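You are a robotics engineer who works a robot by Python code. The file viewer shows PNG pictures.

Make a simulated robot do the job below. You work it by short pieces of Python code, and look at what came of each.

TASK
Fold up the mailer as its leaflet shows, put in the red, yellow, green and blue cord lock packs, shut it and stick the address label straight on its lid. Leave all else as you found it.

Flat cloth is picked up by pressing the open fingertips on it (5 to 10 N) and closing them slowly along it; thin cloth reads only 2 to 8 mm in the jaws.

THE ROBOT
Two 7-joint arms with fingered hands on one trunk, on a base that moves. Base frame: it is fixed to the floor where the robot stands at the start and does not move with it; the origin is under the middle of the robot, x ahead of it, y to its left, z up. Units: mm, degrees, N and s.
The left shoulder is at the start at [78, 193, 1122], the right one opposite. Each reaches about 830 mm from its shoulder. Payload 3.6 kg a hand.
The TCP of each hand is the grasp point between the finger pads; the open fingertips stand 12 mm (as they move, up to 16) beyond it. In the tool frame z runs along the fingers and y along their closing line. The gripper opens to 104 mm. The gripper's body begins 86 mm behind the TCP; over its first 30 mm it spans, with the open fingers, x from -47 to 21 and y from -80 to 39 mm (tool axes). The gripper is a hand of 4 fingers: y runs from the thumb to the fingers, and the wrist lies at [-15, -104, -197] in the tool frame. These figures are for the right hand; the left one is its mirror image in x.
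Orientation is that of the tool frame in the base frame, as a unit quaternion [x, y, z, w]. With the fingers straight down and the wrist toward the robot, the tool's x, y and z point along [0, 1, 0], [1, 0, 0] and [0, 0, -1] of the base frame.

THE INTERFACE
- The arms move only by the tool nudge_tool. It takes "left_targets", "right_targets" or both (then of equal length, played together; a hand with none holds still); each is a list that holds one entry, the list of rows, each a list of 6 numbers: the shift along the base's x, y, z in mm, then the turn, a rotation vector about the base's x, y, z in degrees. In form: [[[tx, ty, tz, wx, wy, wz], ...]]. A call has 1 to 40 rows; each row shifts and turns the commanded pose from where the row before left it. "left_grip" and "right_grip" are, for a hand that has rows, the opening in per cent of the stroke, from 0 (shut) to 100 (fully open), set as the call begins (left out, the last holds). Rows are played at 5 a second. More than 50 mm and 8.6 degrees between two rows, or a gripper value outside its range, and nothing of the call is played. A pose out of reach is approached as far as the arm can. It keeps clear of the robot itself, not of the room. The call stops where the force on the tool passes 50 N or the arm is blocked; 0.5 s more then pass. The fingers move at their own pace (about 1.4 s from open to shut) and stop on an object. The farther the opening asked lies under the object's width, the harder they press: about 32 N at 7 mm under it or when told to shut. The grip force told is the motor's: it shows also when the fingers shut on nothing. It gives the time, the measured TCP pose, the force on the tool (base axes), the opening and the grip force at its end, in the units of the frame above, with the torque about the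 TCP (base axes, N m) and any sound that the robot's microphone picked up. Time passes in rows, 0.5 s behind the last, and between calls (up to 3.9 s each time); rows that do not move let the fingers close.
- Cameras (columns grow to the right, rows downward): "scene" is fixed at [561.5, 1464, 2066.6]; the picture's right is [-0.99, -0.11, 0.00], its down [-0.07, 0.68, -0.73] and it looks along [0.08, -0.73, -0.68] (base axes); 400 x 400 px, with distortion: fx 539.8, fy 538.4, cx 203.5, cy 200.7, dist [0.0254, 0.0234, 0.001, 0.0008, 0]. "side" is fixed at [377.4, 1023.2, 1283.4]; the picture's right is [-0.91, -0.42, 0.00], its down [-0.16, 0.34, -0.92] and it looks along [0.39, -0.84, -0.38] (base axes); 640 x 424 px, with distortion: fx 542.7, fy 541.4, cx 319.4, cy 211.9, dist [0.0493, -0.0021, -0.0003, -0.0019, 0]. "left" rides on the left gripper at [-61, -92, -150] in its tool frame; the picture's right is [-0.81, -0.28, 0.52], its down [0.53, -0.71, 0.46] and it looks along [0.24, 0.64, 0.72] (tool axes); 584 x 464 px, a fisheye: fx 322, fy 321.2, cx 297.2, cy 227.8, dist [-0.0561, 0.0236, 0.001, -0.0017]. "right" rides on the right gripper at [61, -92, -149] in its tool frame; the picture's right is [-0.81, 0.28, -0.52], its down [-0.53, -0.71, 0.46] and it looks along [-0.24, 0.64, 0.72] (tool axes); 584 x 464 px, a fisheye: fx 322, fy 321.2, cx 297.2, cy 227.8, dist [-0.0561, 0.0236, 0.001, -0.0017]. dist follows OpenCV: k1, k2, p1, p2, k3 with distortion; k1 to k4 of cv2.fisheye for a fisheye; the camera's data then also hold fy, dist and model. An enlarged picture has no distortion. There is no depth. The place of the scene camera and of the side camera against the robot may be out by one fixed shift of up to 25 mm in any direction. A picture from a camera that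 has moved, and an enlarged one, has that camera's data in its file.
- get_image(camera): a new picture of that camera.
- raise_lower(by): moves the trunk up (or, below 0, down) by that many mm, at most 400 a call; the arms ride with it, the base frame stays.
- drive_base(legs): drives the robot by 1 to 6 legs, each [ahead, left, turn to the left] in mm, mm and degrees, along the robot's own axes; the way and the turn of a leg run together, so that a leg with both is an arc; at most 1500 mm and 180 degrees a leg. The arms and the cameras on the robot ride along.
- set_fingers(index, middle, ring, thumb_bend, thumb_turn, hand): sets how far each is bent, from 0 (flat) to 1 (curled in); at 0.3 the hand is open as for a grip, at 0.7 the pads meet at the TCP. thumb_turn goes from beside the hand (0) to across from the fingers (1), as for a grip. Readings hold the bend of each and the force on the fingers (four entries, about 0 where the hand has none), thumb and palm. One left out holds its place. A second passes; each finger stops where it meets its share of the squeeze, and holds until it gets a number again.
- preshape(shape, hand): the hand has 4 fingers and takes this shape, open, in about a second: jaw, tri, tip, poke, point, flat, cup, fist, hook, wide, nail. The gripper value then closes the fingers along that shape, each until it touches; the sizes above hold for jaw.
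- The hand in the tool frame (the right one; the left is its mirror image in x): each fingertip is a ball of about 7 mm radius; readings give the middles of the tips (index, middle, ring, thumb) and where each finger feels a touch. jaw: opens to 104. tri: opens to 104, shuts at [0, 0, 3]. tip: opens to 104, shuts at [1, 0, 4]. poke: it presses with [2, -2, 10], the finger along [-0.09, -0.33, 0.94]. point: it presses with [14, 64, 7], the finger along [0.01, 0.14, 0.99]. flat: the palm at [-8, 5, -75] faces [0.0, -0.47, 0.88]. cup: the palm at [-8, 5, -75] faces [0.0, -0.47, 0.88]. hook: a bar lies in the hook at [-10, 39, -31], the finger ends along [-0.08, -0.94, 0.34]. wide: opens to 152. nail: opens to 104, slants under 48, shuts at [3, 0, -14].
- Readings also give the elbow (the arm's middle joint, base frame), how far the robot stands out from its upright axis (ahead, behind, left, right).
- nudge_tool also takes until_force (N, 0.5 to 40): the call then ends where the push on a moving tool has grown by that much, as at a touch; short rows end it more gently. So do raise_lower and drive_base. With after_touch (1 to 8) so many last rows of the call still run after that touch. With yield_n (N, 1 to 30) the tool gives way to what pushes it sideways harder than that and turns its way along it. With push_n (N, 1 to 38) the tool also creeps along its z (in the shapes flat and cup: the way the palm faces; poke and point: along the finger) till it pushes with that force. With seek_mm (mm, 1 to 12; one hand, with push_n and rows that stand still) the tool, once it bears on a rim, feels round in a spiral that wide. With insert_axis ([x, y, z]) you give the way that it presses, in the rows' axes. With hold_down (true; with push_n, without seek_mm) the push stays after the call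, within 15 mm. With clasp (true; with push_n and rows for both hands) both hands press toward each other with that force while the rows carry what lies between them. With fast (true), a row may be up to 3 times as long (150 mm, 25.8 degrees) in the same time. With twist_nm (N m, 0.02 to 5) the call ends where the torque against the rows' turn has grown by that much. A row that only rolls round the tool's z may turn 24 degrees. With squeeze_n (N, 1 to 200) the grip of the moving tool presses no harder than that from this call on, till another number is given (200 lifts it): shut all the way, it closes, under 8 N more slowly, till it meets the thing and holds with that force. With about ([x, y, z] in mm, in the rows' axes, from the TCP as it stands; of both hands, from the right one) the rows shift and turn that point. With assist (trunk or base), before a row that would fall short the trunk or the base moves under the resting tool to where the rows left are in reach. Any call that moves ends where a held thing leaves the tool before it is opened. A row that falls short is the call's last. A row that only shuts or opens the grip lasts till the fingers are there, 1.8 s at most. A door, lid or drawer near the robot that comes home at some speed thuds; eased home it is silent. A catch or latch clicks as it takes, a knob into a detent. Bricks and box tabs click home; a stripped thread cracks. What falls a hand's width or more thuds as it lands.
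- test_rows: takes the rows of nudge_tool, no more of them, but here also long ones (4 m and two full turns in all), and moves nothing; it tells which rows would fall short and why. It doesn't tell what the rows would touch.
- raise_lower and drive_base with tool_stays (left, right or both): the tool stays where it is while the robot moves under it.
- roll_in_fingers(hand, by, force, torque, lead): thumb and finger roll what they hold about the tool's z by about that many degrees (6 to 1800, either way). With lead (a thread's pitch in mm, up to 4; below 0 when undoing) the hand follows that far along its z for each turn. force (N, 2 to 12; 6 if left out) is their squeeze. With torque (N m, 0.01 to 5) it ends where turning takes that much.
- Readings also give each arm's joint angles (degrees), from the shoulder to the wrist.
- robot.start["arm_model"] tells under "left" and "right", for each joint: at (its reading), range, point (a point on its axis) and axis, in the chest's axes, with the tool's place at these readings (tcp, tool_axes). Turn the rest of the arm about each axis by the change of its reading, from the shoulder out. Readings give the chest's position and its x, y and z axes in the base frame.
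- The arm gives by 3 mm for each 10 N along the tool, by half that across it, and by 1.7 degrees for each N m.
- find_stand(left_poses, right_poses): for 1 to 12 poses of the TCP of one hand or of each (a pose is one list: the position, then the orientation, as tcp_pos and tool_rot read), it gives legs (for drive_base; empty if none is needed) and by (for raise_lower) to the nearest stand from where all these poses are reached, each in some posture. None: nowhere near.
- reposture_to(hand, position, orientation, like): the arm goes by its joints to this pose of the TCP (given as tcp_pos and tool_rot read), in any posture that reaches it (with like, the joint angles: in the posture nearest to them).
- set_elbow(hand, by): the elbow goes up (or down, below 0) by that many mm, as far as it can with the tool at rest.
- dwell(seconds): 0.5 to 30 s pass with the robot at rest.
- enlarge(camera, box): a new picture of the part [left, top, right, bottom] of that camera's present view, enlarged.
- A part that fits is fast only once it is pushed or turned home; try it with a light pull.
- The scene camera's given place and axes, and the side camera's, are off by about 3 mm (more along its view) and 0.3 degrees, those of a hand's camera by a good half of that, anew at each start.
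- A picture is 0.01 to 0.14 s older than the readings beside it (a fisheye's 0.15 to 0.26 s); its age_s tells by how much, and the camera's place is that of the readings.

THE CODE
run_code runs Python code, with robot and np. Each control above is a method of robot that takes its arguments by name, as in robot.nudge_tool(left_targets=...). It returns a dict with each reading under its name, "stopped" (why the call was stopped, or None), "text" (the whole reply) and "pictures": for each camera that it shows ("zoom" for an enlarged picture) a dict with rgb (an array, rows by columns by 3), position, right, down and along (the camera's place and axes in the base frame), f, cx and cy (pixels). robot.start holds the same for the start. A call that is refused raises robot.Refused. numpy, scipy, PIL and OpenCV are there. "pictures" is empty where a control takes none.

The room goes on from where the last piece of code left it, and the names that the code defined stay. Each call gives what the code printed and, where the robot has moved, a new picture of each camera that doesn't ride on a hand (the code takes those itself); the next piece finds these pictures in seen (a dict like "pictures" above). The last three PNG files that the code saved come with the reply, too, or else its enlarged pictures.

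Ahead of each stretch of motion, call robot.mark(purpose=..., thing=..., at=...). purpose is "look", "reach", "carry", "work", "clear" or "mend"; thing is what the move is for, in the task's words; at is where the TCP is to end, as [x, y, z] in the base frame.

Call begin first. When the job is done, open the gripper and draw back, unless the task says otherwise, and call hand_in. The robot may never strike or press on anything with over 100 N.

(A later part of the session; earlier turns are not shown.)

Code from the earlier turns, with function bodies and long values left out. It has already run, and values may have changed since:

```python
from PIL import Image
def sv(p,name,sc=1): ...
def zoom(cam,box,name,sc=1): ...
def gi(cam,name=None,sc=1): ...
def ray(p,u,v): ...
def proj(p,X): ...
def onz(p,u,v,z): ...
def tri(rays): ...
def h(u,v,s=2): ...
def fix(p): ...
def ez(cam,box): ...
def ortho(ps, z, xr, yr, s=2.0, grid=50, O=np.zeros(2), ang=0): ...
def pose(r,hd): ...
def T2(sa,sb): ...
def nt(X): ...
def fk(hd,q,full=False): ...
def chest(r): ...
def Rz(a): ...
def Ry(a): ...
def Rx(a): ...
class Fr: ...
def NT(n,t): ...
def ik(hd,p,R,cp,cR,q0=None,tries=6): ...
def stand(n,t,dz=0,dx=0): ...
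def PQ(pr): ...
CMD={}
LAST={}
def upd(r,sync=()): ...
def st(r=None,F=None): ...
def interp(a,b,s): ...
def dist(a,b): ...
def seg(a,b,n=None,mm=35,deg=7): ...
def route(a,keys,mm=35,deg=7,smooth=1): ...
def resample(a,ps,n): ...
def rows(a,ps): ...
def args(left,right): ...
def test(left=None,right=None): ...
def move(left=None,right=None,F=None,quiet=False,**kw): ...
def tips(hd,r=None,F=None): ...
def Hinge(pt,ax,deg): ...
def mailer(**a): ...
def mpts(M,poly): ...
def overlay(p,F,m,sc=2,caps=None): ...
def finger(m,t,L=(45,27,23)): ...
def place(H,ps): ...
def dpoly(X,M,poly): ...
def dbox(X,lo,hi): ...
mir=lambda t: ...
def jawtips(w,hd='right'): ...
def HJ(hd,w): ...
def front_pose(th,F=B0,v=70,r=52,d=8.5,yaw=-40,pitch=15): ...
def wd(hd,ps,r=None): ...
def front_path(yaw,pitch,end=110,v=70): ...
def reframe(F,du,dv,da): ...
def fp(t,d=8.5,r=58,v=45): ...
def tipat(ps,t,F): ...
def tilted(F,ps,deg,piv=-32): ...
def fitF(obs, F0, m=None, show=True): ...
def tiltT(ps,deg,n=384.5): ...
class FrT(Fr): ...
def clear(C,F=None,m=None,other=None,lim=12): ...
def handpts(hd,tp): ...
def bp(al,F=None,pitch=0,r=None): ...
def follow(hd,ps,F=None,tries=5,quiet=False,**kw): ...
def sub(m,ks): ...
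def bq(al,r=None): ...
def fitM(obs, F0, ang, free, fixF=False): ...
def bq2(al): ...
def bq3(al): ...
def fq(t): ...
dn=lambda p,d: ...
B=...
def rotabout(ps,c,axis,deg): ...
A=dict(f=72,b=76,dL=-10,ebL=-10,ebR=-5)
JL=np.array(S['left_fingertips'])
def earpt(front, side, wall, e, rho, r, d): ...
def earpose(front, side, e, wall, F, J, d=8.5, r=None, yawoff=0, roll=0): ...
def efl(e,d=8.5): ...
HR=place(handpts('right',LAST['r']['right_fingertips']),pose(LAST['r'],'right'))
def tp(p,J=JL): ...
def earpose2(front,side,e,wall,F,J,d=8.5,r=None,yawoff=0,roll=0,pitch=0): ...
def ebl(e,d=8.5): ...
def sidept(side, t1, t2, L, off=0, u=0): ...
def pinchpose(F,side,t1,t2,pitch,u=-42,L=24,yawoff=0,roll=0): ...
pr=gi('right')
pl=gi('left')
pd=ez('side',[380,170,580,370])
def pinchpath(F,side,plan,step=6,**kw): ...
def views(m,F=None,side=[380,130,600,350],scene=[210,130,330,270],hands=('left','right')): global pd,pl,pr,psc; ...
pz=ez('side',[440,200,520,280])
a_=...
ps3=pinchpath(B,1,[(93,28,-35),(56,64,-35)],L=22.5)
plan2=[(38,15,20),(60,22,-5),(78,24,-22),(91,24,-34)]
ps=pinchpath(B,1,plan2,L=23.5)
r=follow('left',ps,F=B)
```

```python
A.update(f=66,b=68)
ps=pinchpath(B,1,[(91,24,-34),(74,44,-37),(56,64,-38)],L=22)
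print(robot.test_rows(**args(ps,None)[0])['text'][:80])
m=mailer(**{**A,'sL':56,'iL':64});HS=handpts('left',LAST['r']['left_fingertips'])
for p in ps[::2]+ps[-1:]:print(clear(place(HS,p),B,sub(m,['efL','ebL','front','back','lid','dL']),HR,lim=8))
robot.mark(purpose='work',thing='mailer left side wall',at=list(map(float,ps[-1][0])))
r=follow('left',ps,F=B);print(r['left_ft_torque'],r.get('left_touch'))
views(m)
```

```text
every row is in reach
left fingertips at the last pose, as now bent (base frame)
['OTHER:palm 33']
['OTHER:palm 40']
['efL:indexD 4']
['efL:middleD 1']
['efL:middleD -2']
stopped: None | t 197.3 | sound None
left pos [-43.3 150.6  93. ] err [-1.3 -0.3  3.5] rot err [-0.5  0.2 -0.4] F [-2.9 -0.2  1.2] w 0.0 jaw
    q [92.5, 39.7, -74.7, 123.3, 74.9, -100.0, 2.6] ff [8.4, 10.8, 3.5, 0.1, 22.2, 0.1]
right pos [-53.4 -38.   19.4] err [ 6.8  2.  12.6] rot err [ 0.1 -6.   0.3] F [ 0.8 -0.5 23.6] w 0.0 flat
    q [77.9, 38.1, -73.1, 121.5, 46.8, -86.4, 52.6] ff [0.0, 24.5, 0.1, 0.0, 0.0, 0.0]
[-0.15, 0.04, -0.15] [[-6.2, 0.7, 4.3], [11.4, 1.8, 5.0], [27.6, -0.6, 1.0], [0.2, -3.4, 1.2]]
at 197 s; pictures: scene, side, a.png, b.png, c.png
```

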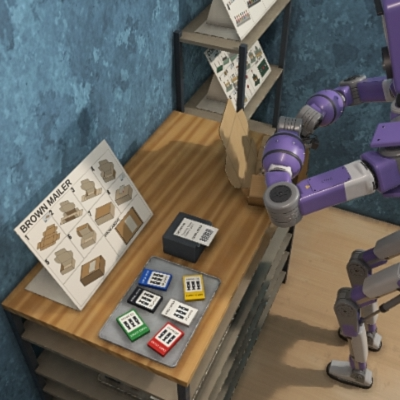

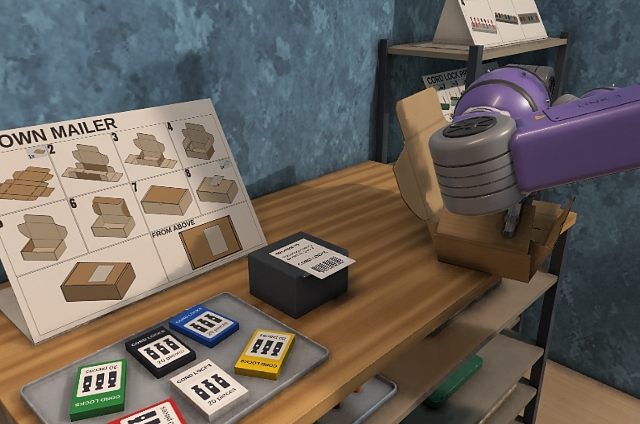

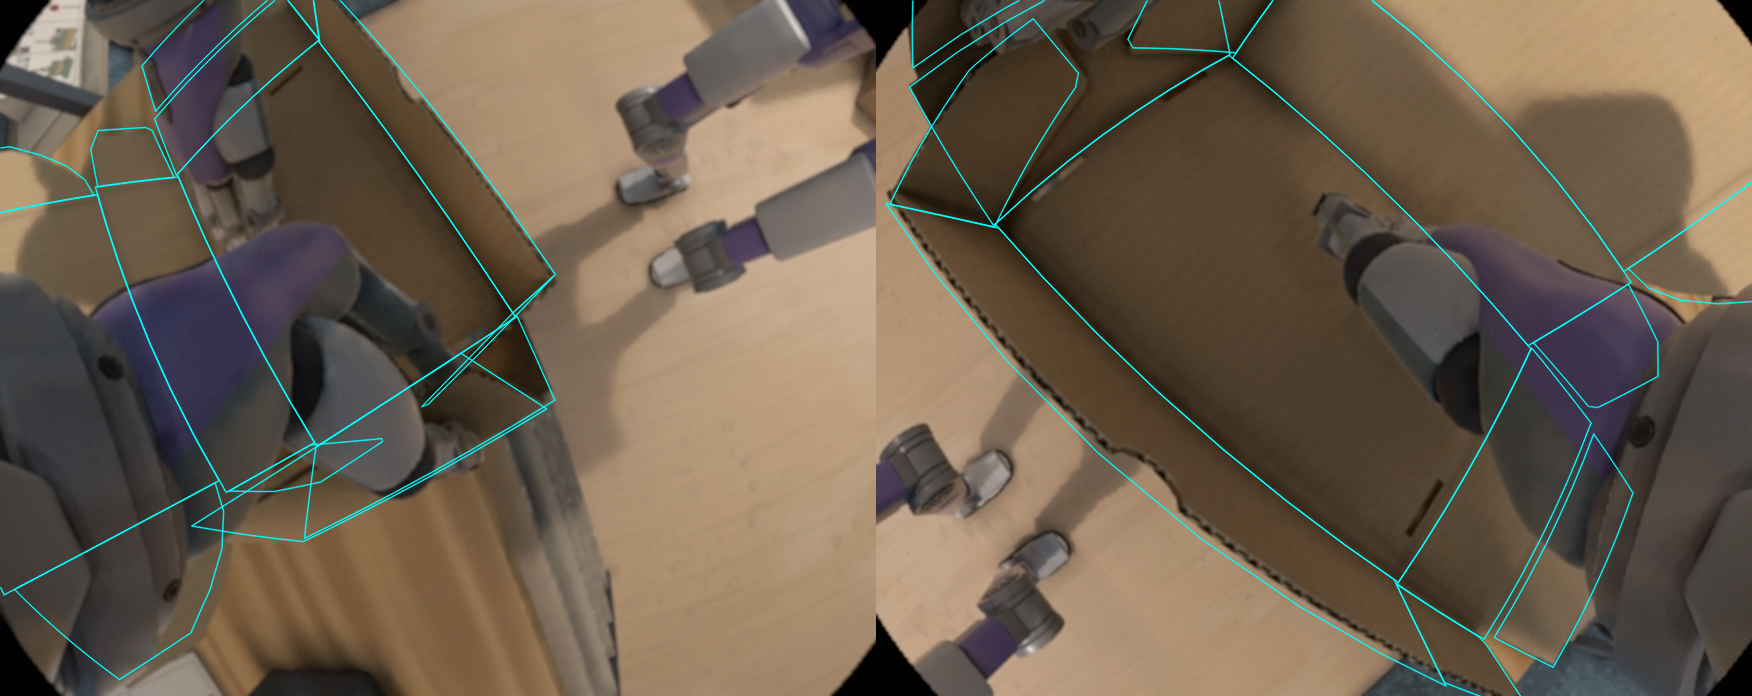

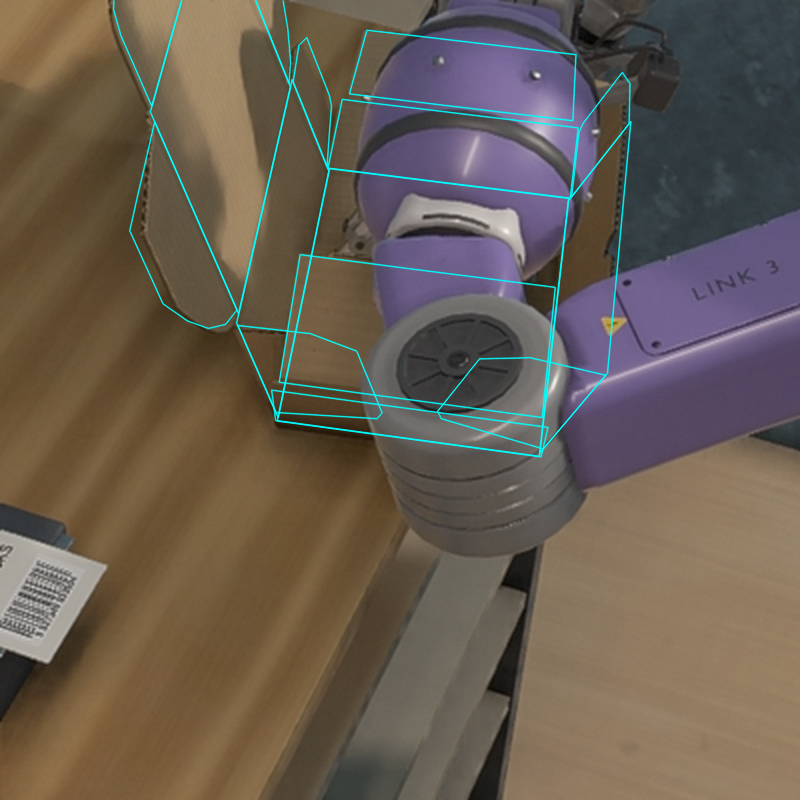

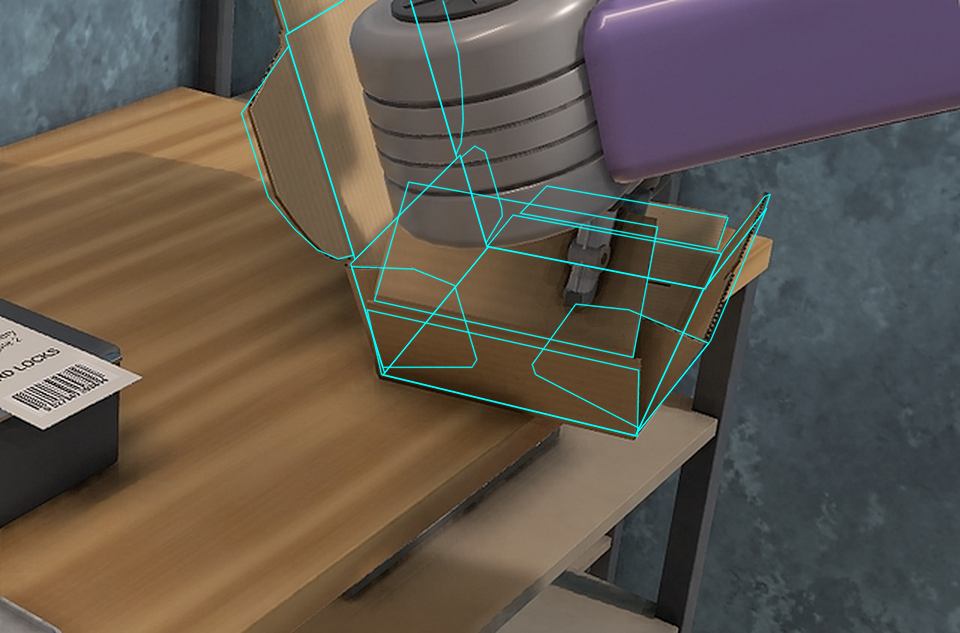

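```python
def Jop(wd_,hd='left'):
    J=np.array(JL,float).copy();J[:3,1]=wd_/2+7;J[3,1]=-wd_/2-8.3;J[:,2]=[3.9,4,0.4,3.3]
    return J*([1,1,1] if hd=='left' else [-1,1,1])
print(clear(HR,B,sub(mailer(f=90,b=90),['front','back','lid','dR','efR','ebR']),lim=25))
def T0(u,v,w,pitch,F=None,side=1):return (F or B).pose((u,side*v,w),-90*side,pitch,0,tip=[0,0,3.5])
J55=Jop(55);H55=handpts('left',J55);H30=handpts('left',Jop(30))
rel=[T0(-42,160,100,-26),T0(-42,174,118,-10),T0(-38,186,150,2),T0(-30,205,168,10)]
def cc(t1,t2,L,pitch,J=None,u=0,F=None,side=1):
    J=J55 if J is None else J
    return (F or B).pose(sidept(side,t1,t2,L,8.5,u),-90*side,pitch,0,tip=J[1])
app=[B.pose((-10,222,150),-90,22,0,tip=J55[1]),B.pose((0,222,118),-90,28,0,tip=J55[1])]
push=[cc(*x) for x in[(47,30,56,30),(65,38,58,30),(82,48,58,30),(91,62,57,30),(92,78,54,28),(91,93,51,24),(90,108,51,21),(90,122,53,18)]]
for p,x in zip(push,[(47,30),(65,38),(82,48),(91,62),(92,78),(91,93),(90,108),(90,122)]):
    m=mailer(**{**A,'sL':x[0],'iL':x[1],'efL':90,'ebL':90,'b':85})
    print(x,tp(p,J55),clear(place(H55,p),B,m,HR,lim=8))
ps=route(CMD['left'],rel+app,mm=25,deg=8)
m=mailer(**{**A,'sL':47,'iL':30})
for p in ps:print(tp(p,Jop(30)),clear(place(H30,p),B,m,HR,lim=6))
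print(robot.test_rows(**args(ps+route(ps[-1],push,smooth=0),None)[0])['text'][:80])
```

```text
['table:middleD 0', 'back:middleD 14']
(47, 30) [[-17.0, 197.0, 112.0], [17.0, 199.0, 115.0], [-12.0, 259.0, 78.0]] ['iL:middleM -7']
(65, 38) [[-17.0, 150.0, 132.0], [17.0, 151.0, 135.0], [-12.0, 211.0, 97.0]] ['iL:middleD -0']
(82, 48) [[-17.0, 100.0, 129.0], [17.0, 102.0, 133.0], [-12.0, 161.0, 95.0]] ['iL:middleD -0']
(91, 62) [[-17.0, 70.0, 113.0], [17.0, 72.0, 116.0], [-12.0, 131.0, 78.0]] ['sL:thumbD 2', 'iL:middleD 0']
(92, 78) [[-17.0, 63.0, 97.0], [17.0, 65.0, 100.0], [-12.0, 125.0, 64.0]] ['efL:thumbD 5', 'sL:thumbD -4', 'iL:middleD -0']
(91, 93) [[-17.0, 64.0, 83.0], [17.0, 66.0, 86.0], [-12.0, 129.0, 55.0]] ['efL:thumbD 4', 'sL:thumbD -2', 'iL:middleD -0']
(90, 108) [[-17.0, 65.0, 70.0], [17.0, 66.0, 73.0], [-12.0, 131.0, 45.0]] ['efL:thumbD 4', 'sL:thumbD -0', 'iL:middleD -0']
(90, 122) [[-17.0, 66.0, 56.0], [17.0, 68.0, 59.0], [-12.0, 134.0, 35.0]] ['efL:thumbD 5', 'sL:thumbD 2', 'iL:middleD -0', 'OTHER:middleD 40']
[[-48.0, 138.0, 81.0], [-14.0, 136.0, 84.0], [-42.0, 176.0, 106.0]] ['efL:indexD -3', 'iL:thumbD 1']
[[-48.0, 141.0, 90.0], [-14.0, 139.0, 93.0], [-42.0, 181.0, 110.0]] ['efL:middleD 4', 'iL:thumbD -3']
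[[-48.0, 144.0, 98.0], [-14.0, 143.0, 101.0], [-42.0, 186.0, 114.0]] ['iL:thumbD -7']
[[-48.0, 148.0, 106.0], [-14.0, 147.0, 109.0], [-42.0, 192.0, 118.0]] ['iL:thumbD -8']
[[-47.0, 153.0, 116.0], [-13.0, 152.0, 120.0], [-42.0, 197.0, 125.0]] ['iL:thumbD -6']
[[-46.0, 158.0, 132.0], [-12.0, 158.0, 136.0], [-40.0, 203.0, 136.0]] ['iL:thumbD 1']
[[-43.0, 165.0, 148.0], [-9.0, 165.0, 152.0], [-38.0, 210.0, 148.0]] []
[[-40.0, 174.0, 161.0], [-6.0, 174.0, 164.0], [-34.0, 219.0, 157.0]] []
[[-36.0, 185.0, 167.0], [-2.0, 186.0, 170.0], [-30.0, 230.0, 159.0]] []
[[-33.0, 200.0, 163.0], [1.0, 201.0, 166.0], [-27.0, 244.0, 152.0]] []
[[-30.0, 217.0, 154.0], [4.0, 218.0, 157.0], [-25.0, 260.0, 141.0]] []
[[-27.0, 229.0, 143.0], [7.0, 231.0, 147.0], [-21.0, 272.0, 127.0]] []
[[-22.0, 233.0, 129.0], [12.0, 235.0, 132.0], [-17.0, 275.0, 110.0]] []
[[-17.0, 233.0, 112.0], [17.0, 235.0, 115.0], [-12.0, 273.0, 91.0]] []
every row is in reach
left fingertips at the last pose, as now bent (base frame)
at 197 s; pictures: scene, side
```

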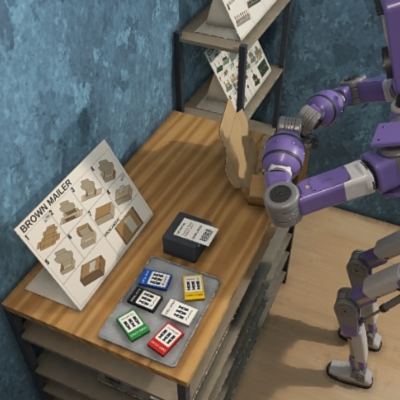

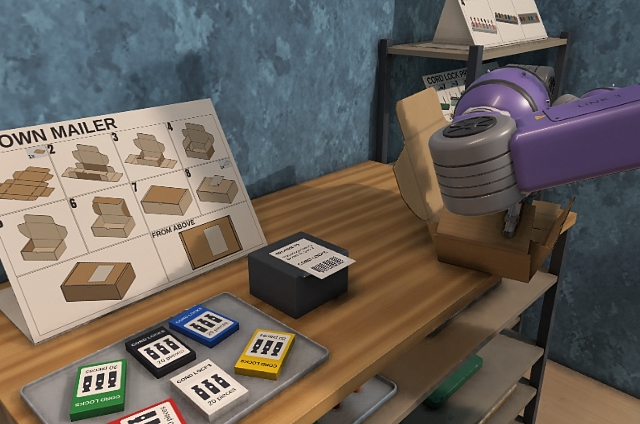

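```python
rel=[T0(-42,161,101,-26),T0(-42,178,120,-10),T0(-38,190,152,2),T0(-30,208,170,10)]
ps=route(CMD['left'],rel,mm=25,deg=8)
robot.mark(purpose='reach',thing='mailer left inner side wall',at=list(map(float,app[-1][0])))
r=follow('left',ps,F=B,left_grip=30)
views(mailer(**{**A,'sL':47,'iL':30}))
```

```text
stopped: None | t 199.5 | sound None
left pos [-30.1 210.2 175.4] err [0.  1.6 2. ] rot err [-0.1 -0.2 -0.1] F [0.7 0.1 0.7] w 31.3 jaw
    q [74.5, 85.7, -50.5, 130.1, 117.1, -52.6, -44.3] ff [0.1, 0.0, 0.1, 0.0, 0.0, 0.0]
right pos [-53.  -37.7  18.9] err [ 7.2  2.3 12.1] rot err [ 0.3 -5.9  0.3] F [ 1.7  0.1 25.1] w 0.0 flat
    q [77.9, 38.1, -73.0, 121.5, 46.8, -86.4, 52.6] ff [0.1, 24.3, 0.0, 0.1, 0.1, 0.0]
at 200 s; pictures: scene, side, a.png, b.png, c.png
```

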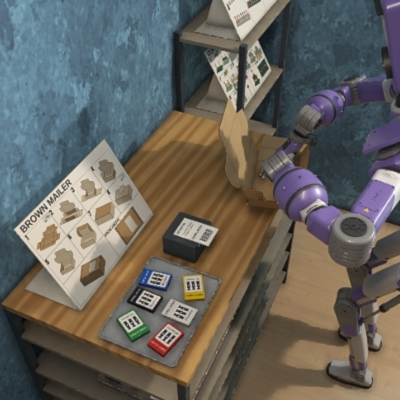

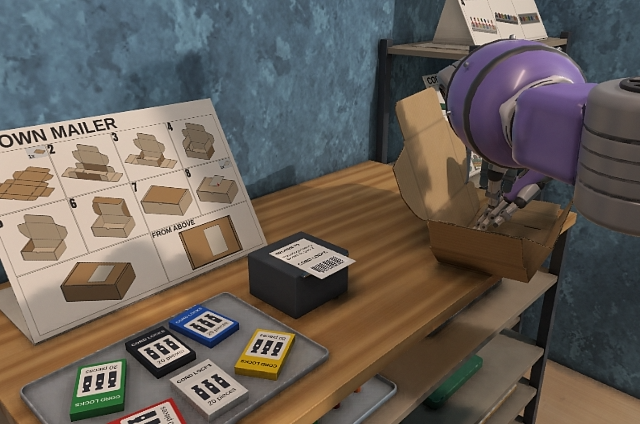

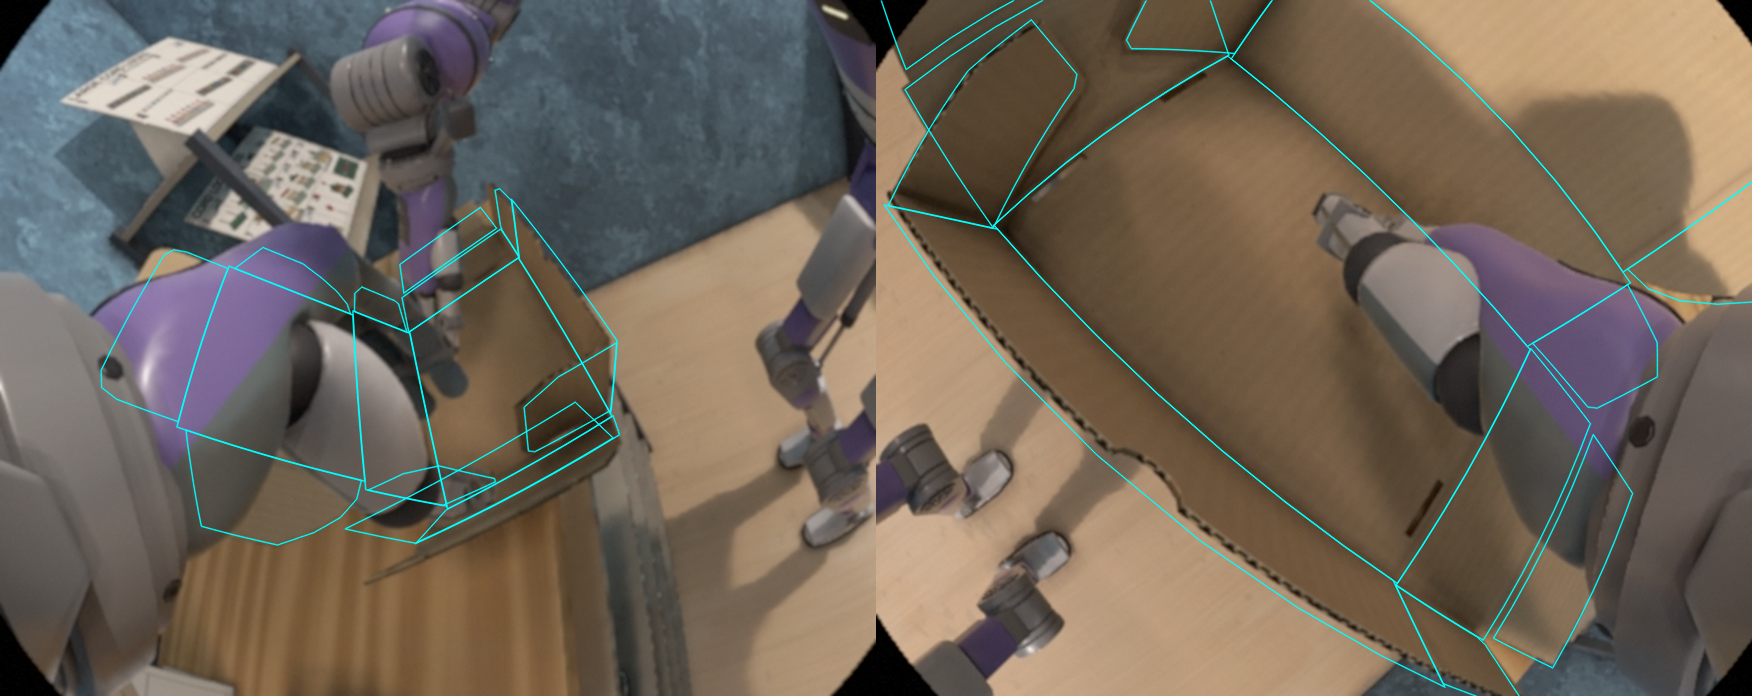

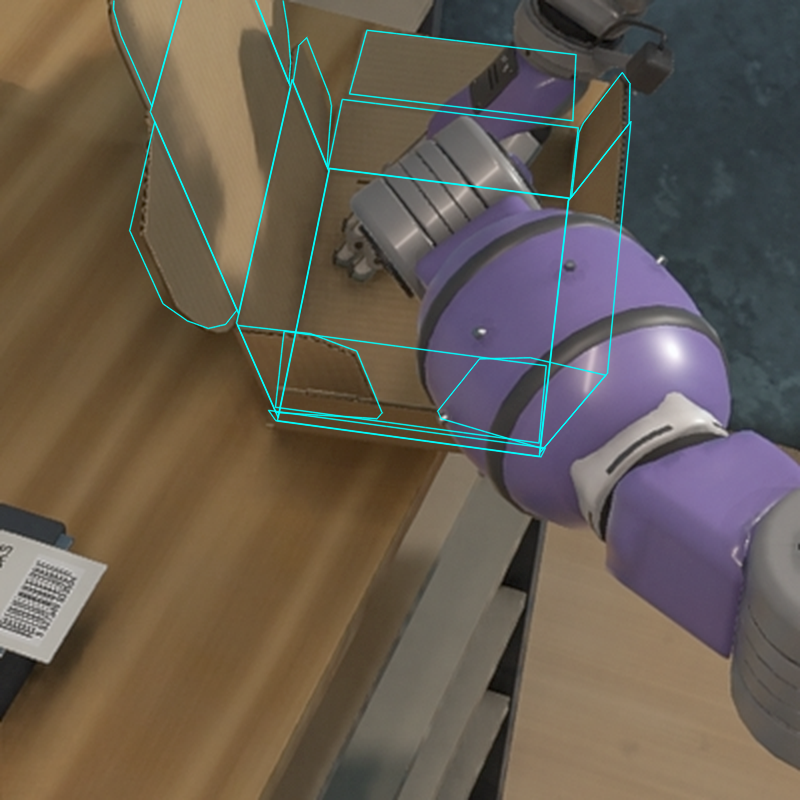

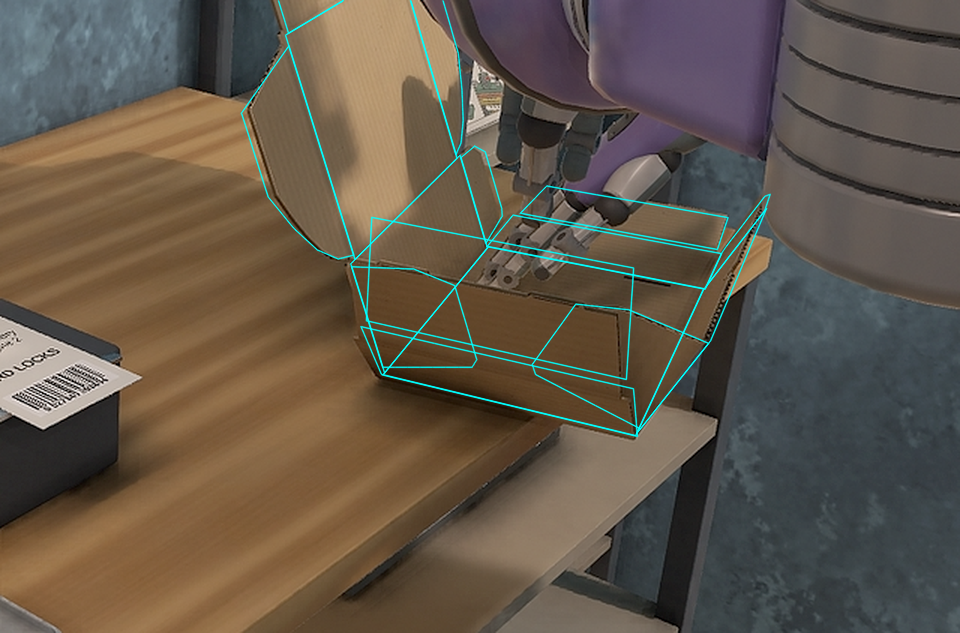

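```python
F_,a_=fitM([(pd,349,263,1.5,'iL',(71,278)),(pd,618,311,1.5,'iL',(-71,278)),(pd,353,338,1.5,'sL',(78,197)),(pd,630,400,1.5,'sL',(-78,197)),(pl,366,583,1.5,'iL',(71,278)),(psc,275,388,2,'iL',(71,278))],B,{**A,'sL':40,'iL':20},['sL','iL'],fixF=True)
A.update(f=69,b=70,sL=a_['sL'],iL=a_['iL'],efL=79,ebL=76)
print(sidept(1,A['sL'],A['iL'],78))
app=[B.pose((-14,240,140),-90,24,0,tip=J55[1]),B.pose((0,250,103),-90,36,0,tip=J55[1])]
seq=[(41,20,62,38),(53,27,62,36),(66,34,61,33),(80,44,60,31),(90,58,58,30),(92,76,54,28),(91,93,51,24),(90,108,51,21),(90,122,53,18)]
push=[cc(*x) for x in seq]
for p,x in zip(push,seq):
    m=mailer(**{**A,'sL':x[0],'iL':x[1]})
    print(x,tp(p,J55),clear(place(H55,p),B,m,HR,lim=8))
ps=route(CMD['left'],app,mm=22,deg=8)
m=mailer(**A)
for p in ps:print(tp(p,J55),clear(place(H55,p),B,m,HR,lim=8))
```

```text
frame n,t [431. 158.] ang 12.9 {'f': 66.0, 'b': 68.0, 'dL': -10.0, 'ebL': 73.0, 'ebR': -5.0, 'efL': 77.0, 'sL': 41.3, 'iL': 16.5} res [2.  2.3 2.2 0.5 1.8 0.3]
[  0.  224.5 119.3]
(41, 20, 62, 38) [[-17.0, 221.0, 103.0], [17.0, 223.0, 106.0], [-12.0, 276.0, 61.0]] ['iL:middleD -6']
(53, 27, 62, 36) [[-17.0, 189.0, 124.0], [17.0, 191.0, 127.0], [-12.0, 246.0, 84.0]] ['iL:middleD -2']
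(66, 34, 61, 33) [[-17.0, 151.0, 136.0], [17.0, 153.0, 139.0], [-12.0, 210.0, 98.0]] ['iL:middleD -0']
(80, 44, 60, 31) [[-17.0, 107.0, 134.0], [17.0, 109.0, 137.0], [-12.0, 168.0, 98.0]] ['iL:middleD -0']
(90, 58, 58, 30) [[-17.0, 74.0, 118.0], [17.0, 76.0, 121.0], [-12.0, 135.0, 83.0]] ['sL:thumbD 7', 'iL:middleD -0']
(92, 76, 54, 28) [[-17.0, 64.0, 98.0], [17.0, 66.0, 102.0], [-12.0, 126.0, 66.0]] ['efL:thumbD 6', 'sL:thumbD -3', 'iL:middleD 0']
(91, 93, 51, 24) [[-17.0, 64.0, 83.0], [17.0, 66.0, 86.0], [-12.0, 129.0, 55.0]] ['efL:thumbD 1', 'sL:thumbD -2', 'iL:middleD -0']
(90, 108, 51, 21) [[-17.0, 65.0, 70.0], [17.0, 66.0, 73.0], [-12.0, 131.0, 45.0]] ['efL:thumbD -3', 'sL:thumbD -0', 'iL:middleD -0']
(90, 122, 53, 18) [[-17.0, 66.0, 56.0], [17.0, 68.0, 59.0], [-12.0, 134.0, 35.0]] ['efL:thumbD -7', 'sL:thumbD 2', 'iL:middleD -0', 'OTHER:middleD 40']
[[-35.0, 190.0, 167.0], [-0.0, 191.0, 170.0], [-29.0, 259.0, 151.0]] []
[[-33.0, 207.0, 158.0], [1.0, 208.0, 161.0], [-28.0, 274.0, 138.0]] []
[[-32.0, 223.0, 149.0], [2.0, 225.0, 152.0], [-27.0, 289.0, 125.0]] []
[[-30.0, 237.0, 139.0], [4.0, 238.0, 142.0], [-25.0, 301.0, 111.0]] []
[[-27.0, 243.0, 128.0], [8.0, 245.0, 131.0], [-21.0, 306.0, 95.0]] []
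[[-22.0, 247.0, 115.0], [12.0, 248.0, 118.0], [-16.0, 307.0, 79.0]] []
[[-17.0, 250.0, 103.0], [17.0, 252.0, 106.0], [-12.0, 307.0, 62.0]] []
at 200 s; pictures: none, as the robot has not moved
```

```python
ps=route(CMD['left'],app+[B.pose((0,228,108),-90,37,0,tip=J55[1])]+push[1:6],mm=22,deg=8)
print(len(ps),robot.test_rows(**args(ps,None)[0])['text'][:80])
robot.mark(purpose='work',thing='mailer left inner side wall',at=list(map(float,ps[-1][0])))
r=follow('left',ps,F=B,left_grip=52)
print(tips('left',F=B))
views(mailer(**{**A,'sL':92,'iL':76,'efL':90,'ebL':90}))
```

```text
18 every row is in reach
left fingertips at the last pose, as now bent (base frame)
stopped: None | t 204.7 | sound None
left pos [-11.2  96.   89.6] err [ 0.2 -0.2  3.9] rot err [-0.3 -0.1  0. ] F [0.7 3.1 5.2] w 54.7 jaw
    q [36.8, 47.2, -21.0, 119.2, 95.4, -56.0, -49.6] ff [2.3, 4.4, 0.0, 0.1, 0.0, 0.0]
right pos [-52.9 -37.5  19. ] err [ 7.3  2.5 12.2] rot err [ 0.2 -6.   0.3] F [ 1.9 -1.3 24.1] w 0.0 flat
    q [77.9, 38.1, -73.1, 121.5, 46.8, -86.4, 52.6] ff [0.1, 24.0, 0.0, 0.0, 0.0, 0.1]
[[-15.7  62.6 102.1]
 [ -0.4  65.2 102.2]
 [ 16.5  65.3 106.2]
 [-10.3 126.2  70.6]]
at 205 s; pictures: scene, side, a.png, b.png, c.png
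```

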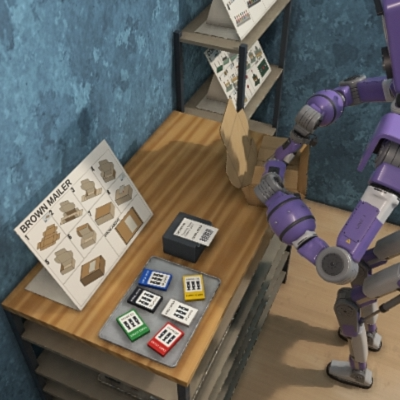

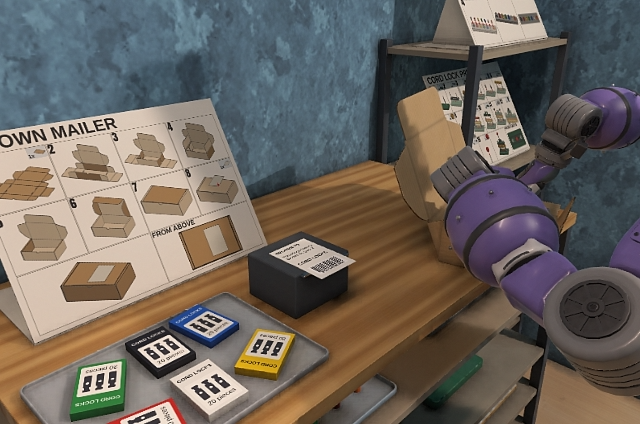

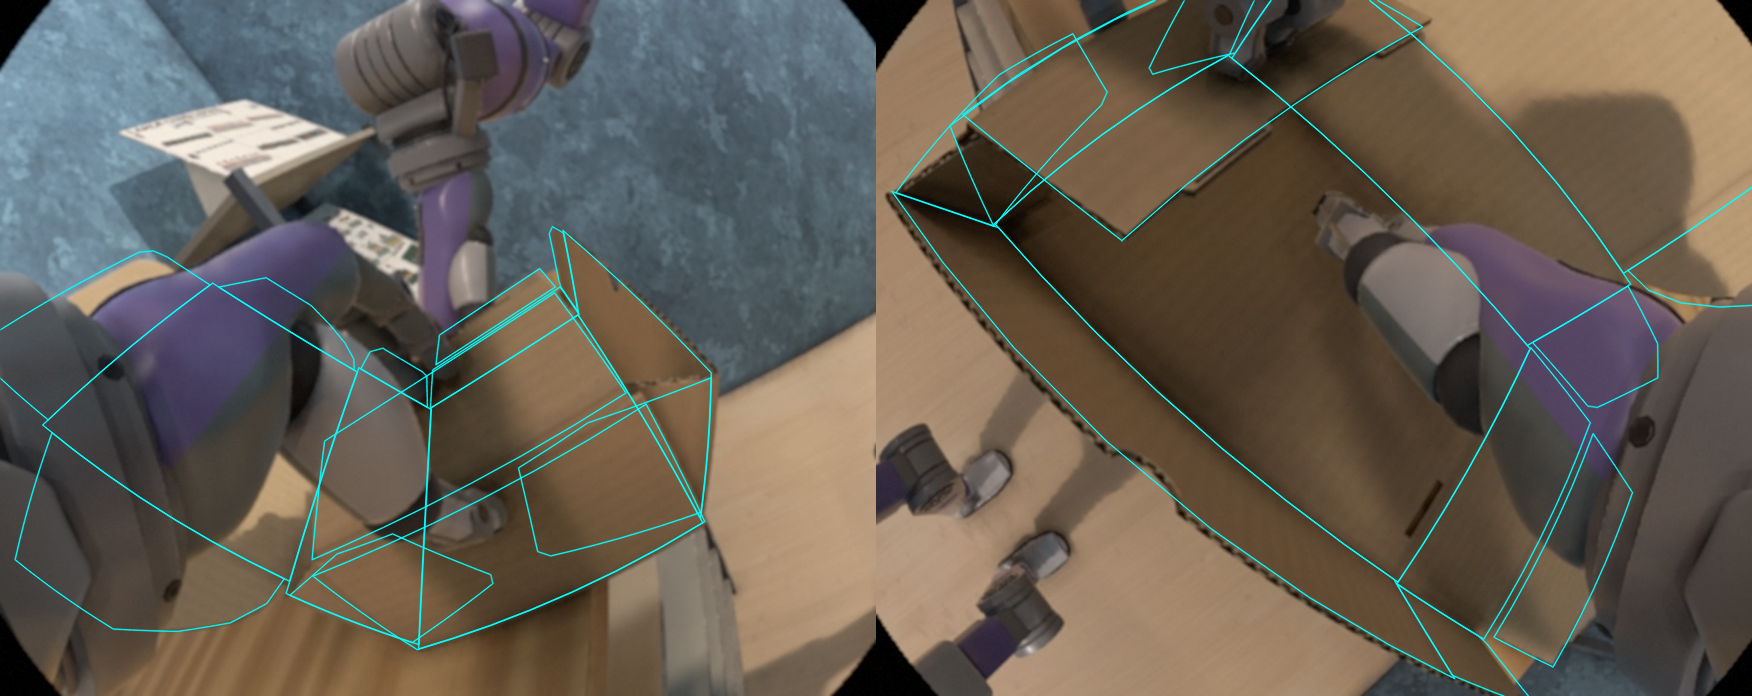

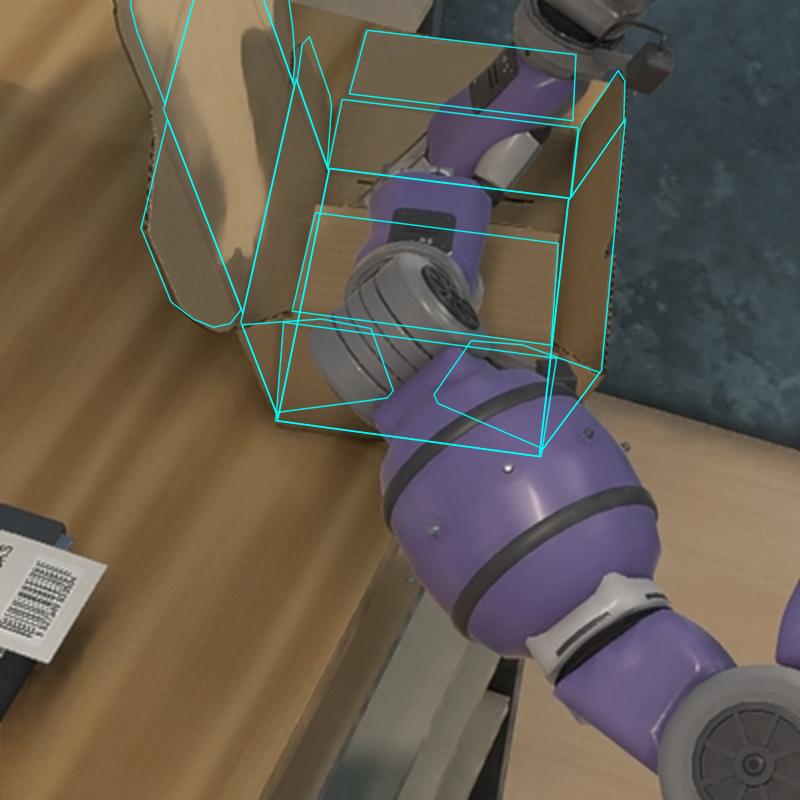

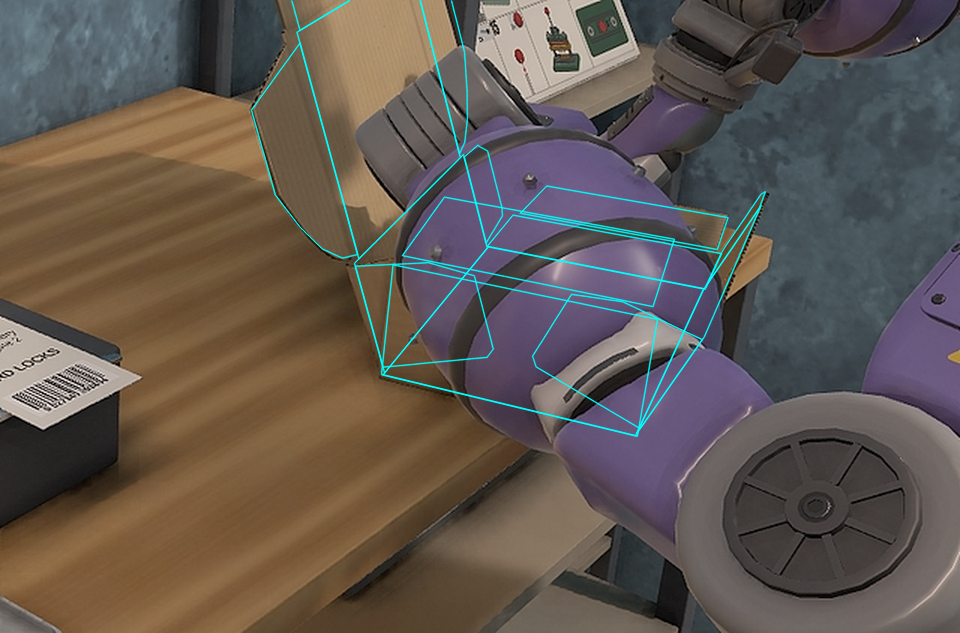

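```python
z1=ez('right',[0,20,160,180]);z2=ez('left',[380,210,500,370]);z3=ez('scene',[235,165,285,215]);z4=ez('side',[435,195,485,265])
sv(z1,'a.png',1.4);sv(z2,'b.png',1.4)
im=Image.new('RGB',(1300,700));im.paste(Image.fromarray(z3['rgb']).resize((700,700)),(0,0));i4=Image.fromarray(z4['rgb']);im.paste(i4.resize((int(i4.width*700/i4.height),700)),(700,0));im.save('c.png')
```

```text
at 205 s; pictures: a.png, b.png, c.png
```

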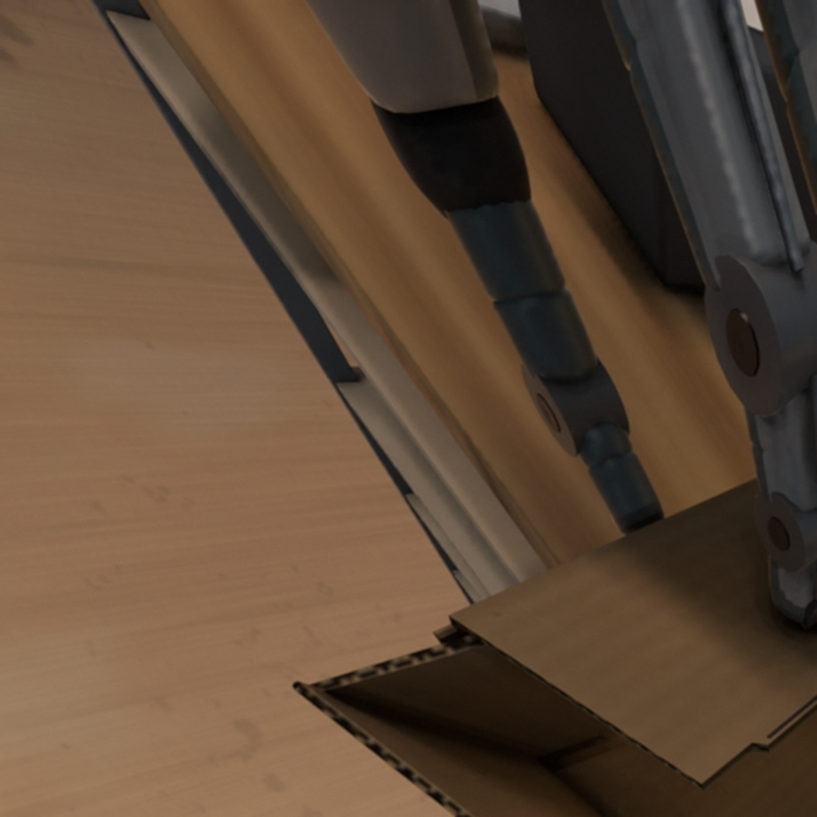

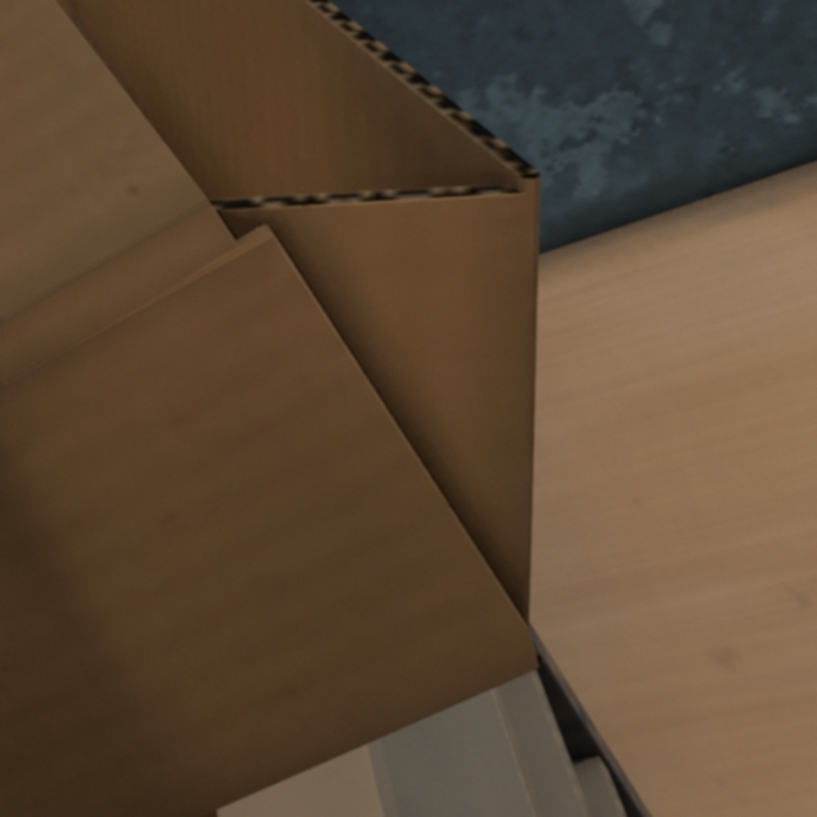

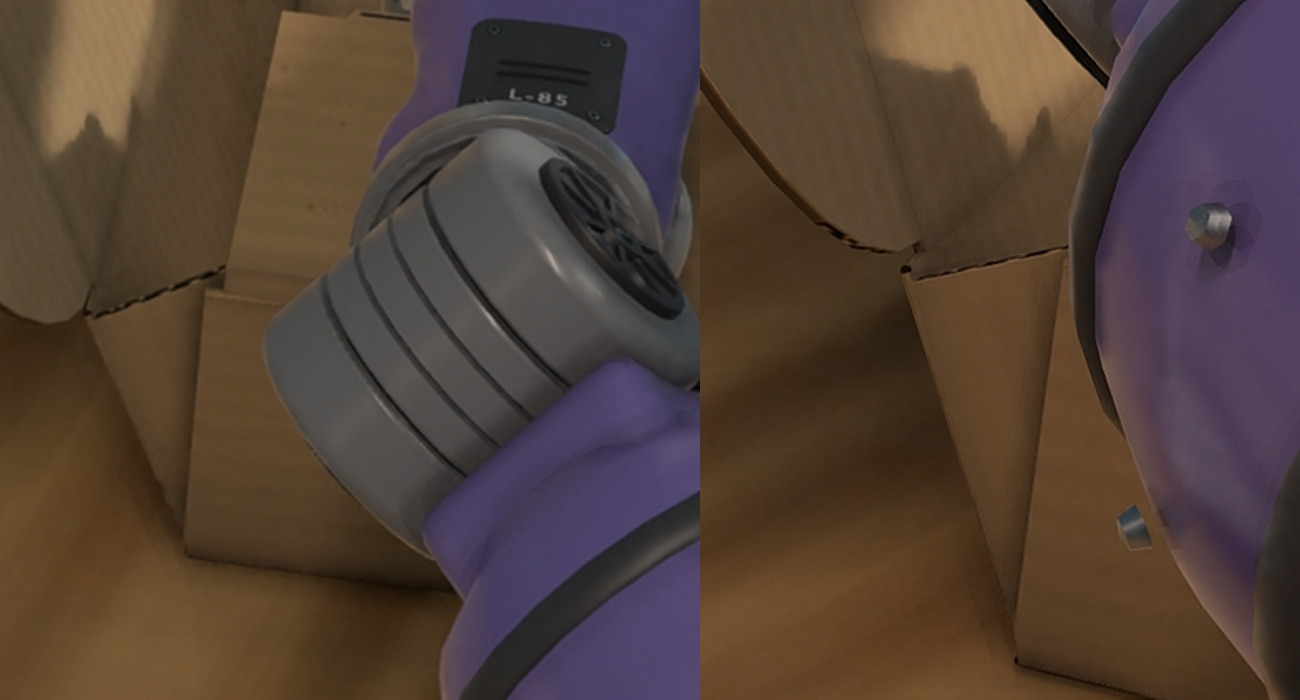

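```python
ps=route(CMD['left'],[cc(91,93,53,24),cc(90,108,52,21)],mm=6,smooth=0)
r=move(left=ps,F=B,until_force=5)
print(tips('left',F=B))
views(mailer(**{**A,'sL':92,'iL':95,'efL':90,'ebL':90}))
```

```text
["left joints allow a turn about the tool's z of: [170.0, -120.0]", "stopped in row 3 (left hand): the force on the tool changed by as much as was asked; the commanded pose now lies on the row's line, as far along as the tool got"]
stopped: stopped in row 3 (left hand): the force on the tool changed by as much as was asked; the commanded pose now lies on the row's line, as far along as the tool got | t 205.7 | sound None
left pos [-11.   95.2  88.3] err [0. 0. 0.] rot err [0. 0. 0.] F [0.2 2.2 2.3] w 54.0 jaw
    q [37.1, 47.4, -21.4, 119.8, 94.1, -55.7, -48.4] ff [0.0, 3.6, 0.0, 0.0, 0.1, 0.0]
right pos [-48.5 -36.8  23.9] err [11.8  2.8 17.1] rot err [ 0.1 -8.5  0.3] F [1.2 0.2 9.3] w 0.0 flat
    q [77.7, 38.7, -72.9, 123.1, 44.7, -85.8, 53.3] ff [0.0, 9.4, 0.0, 0.0, 0.0, 0.1]
[[-17.1  63.3 100.3]
 [ -0.1  60.8 100.4]
 [ 17.   64.4 104.6]
 [-10.2 125.7  69.8]]
at 206 s; pictures: scene, side, a.png, b.png, c.png
```

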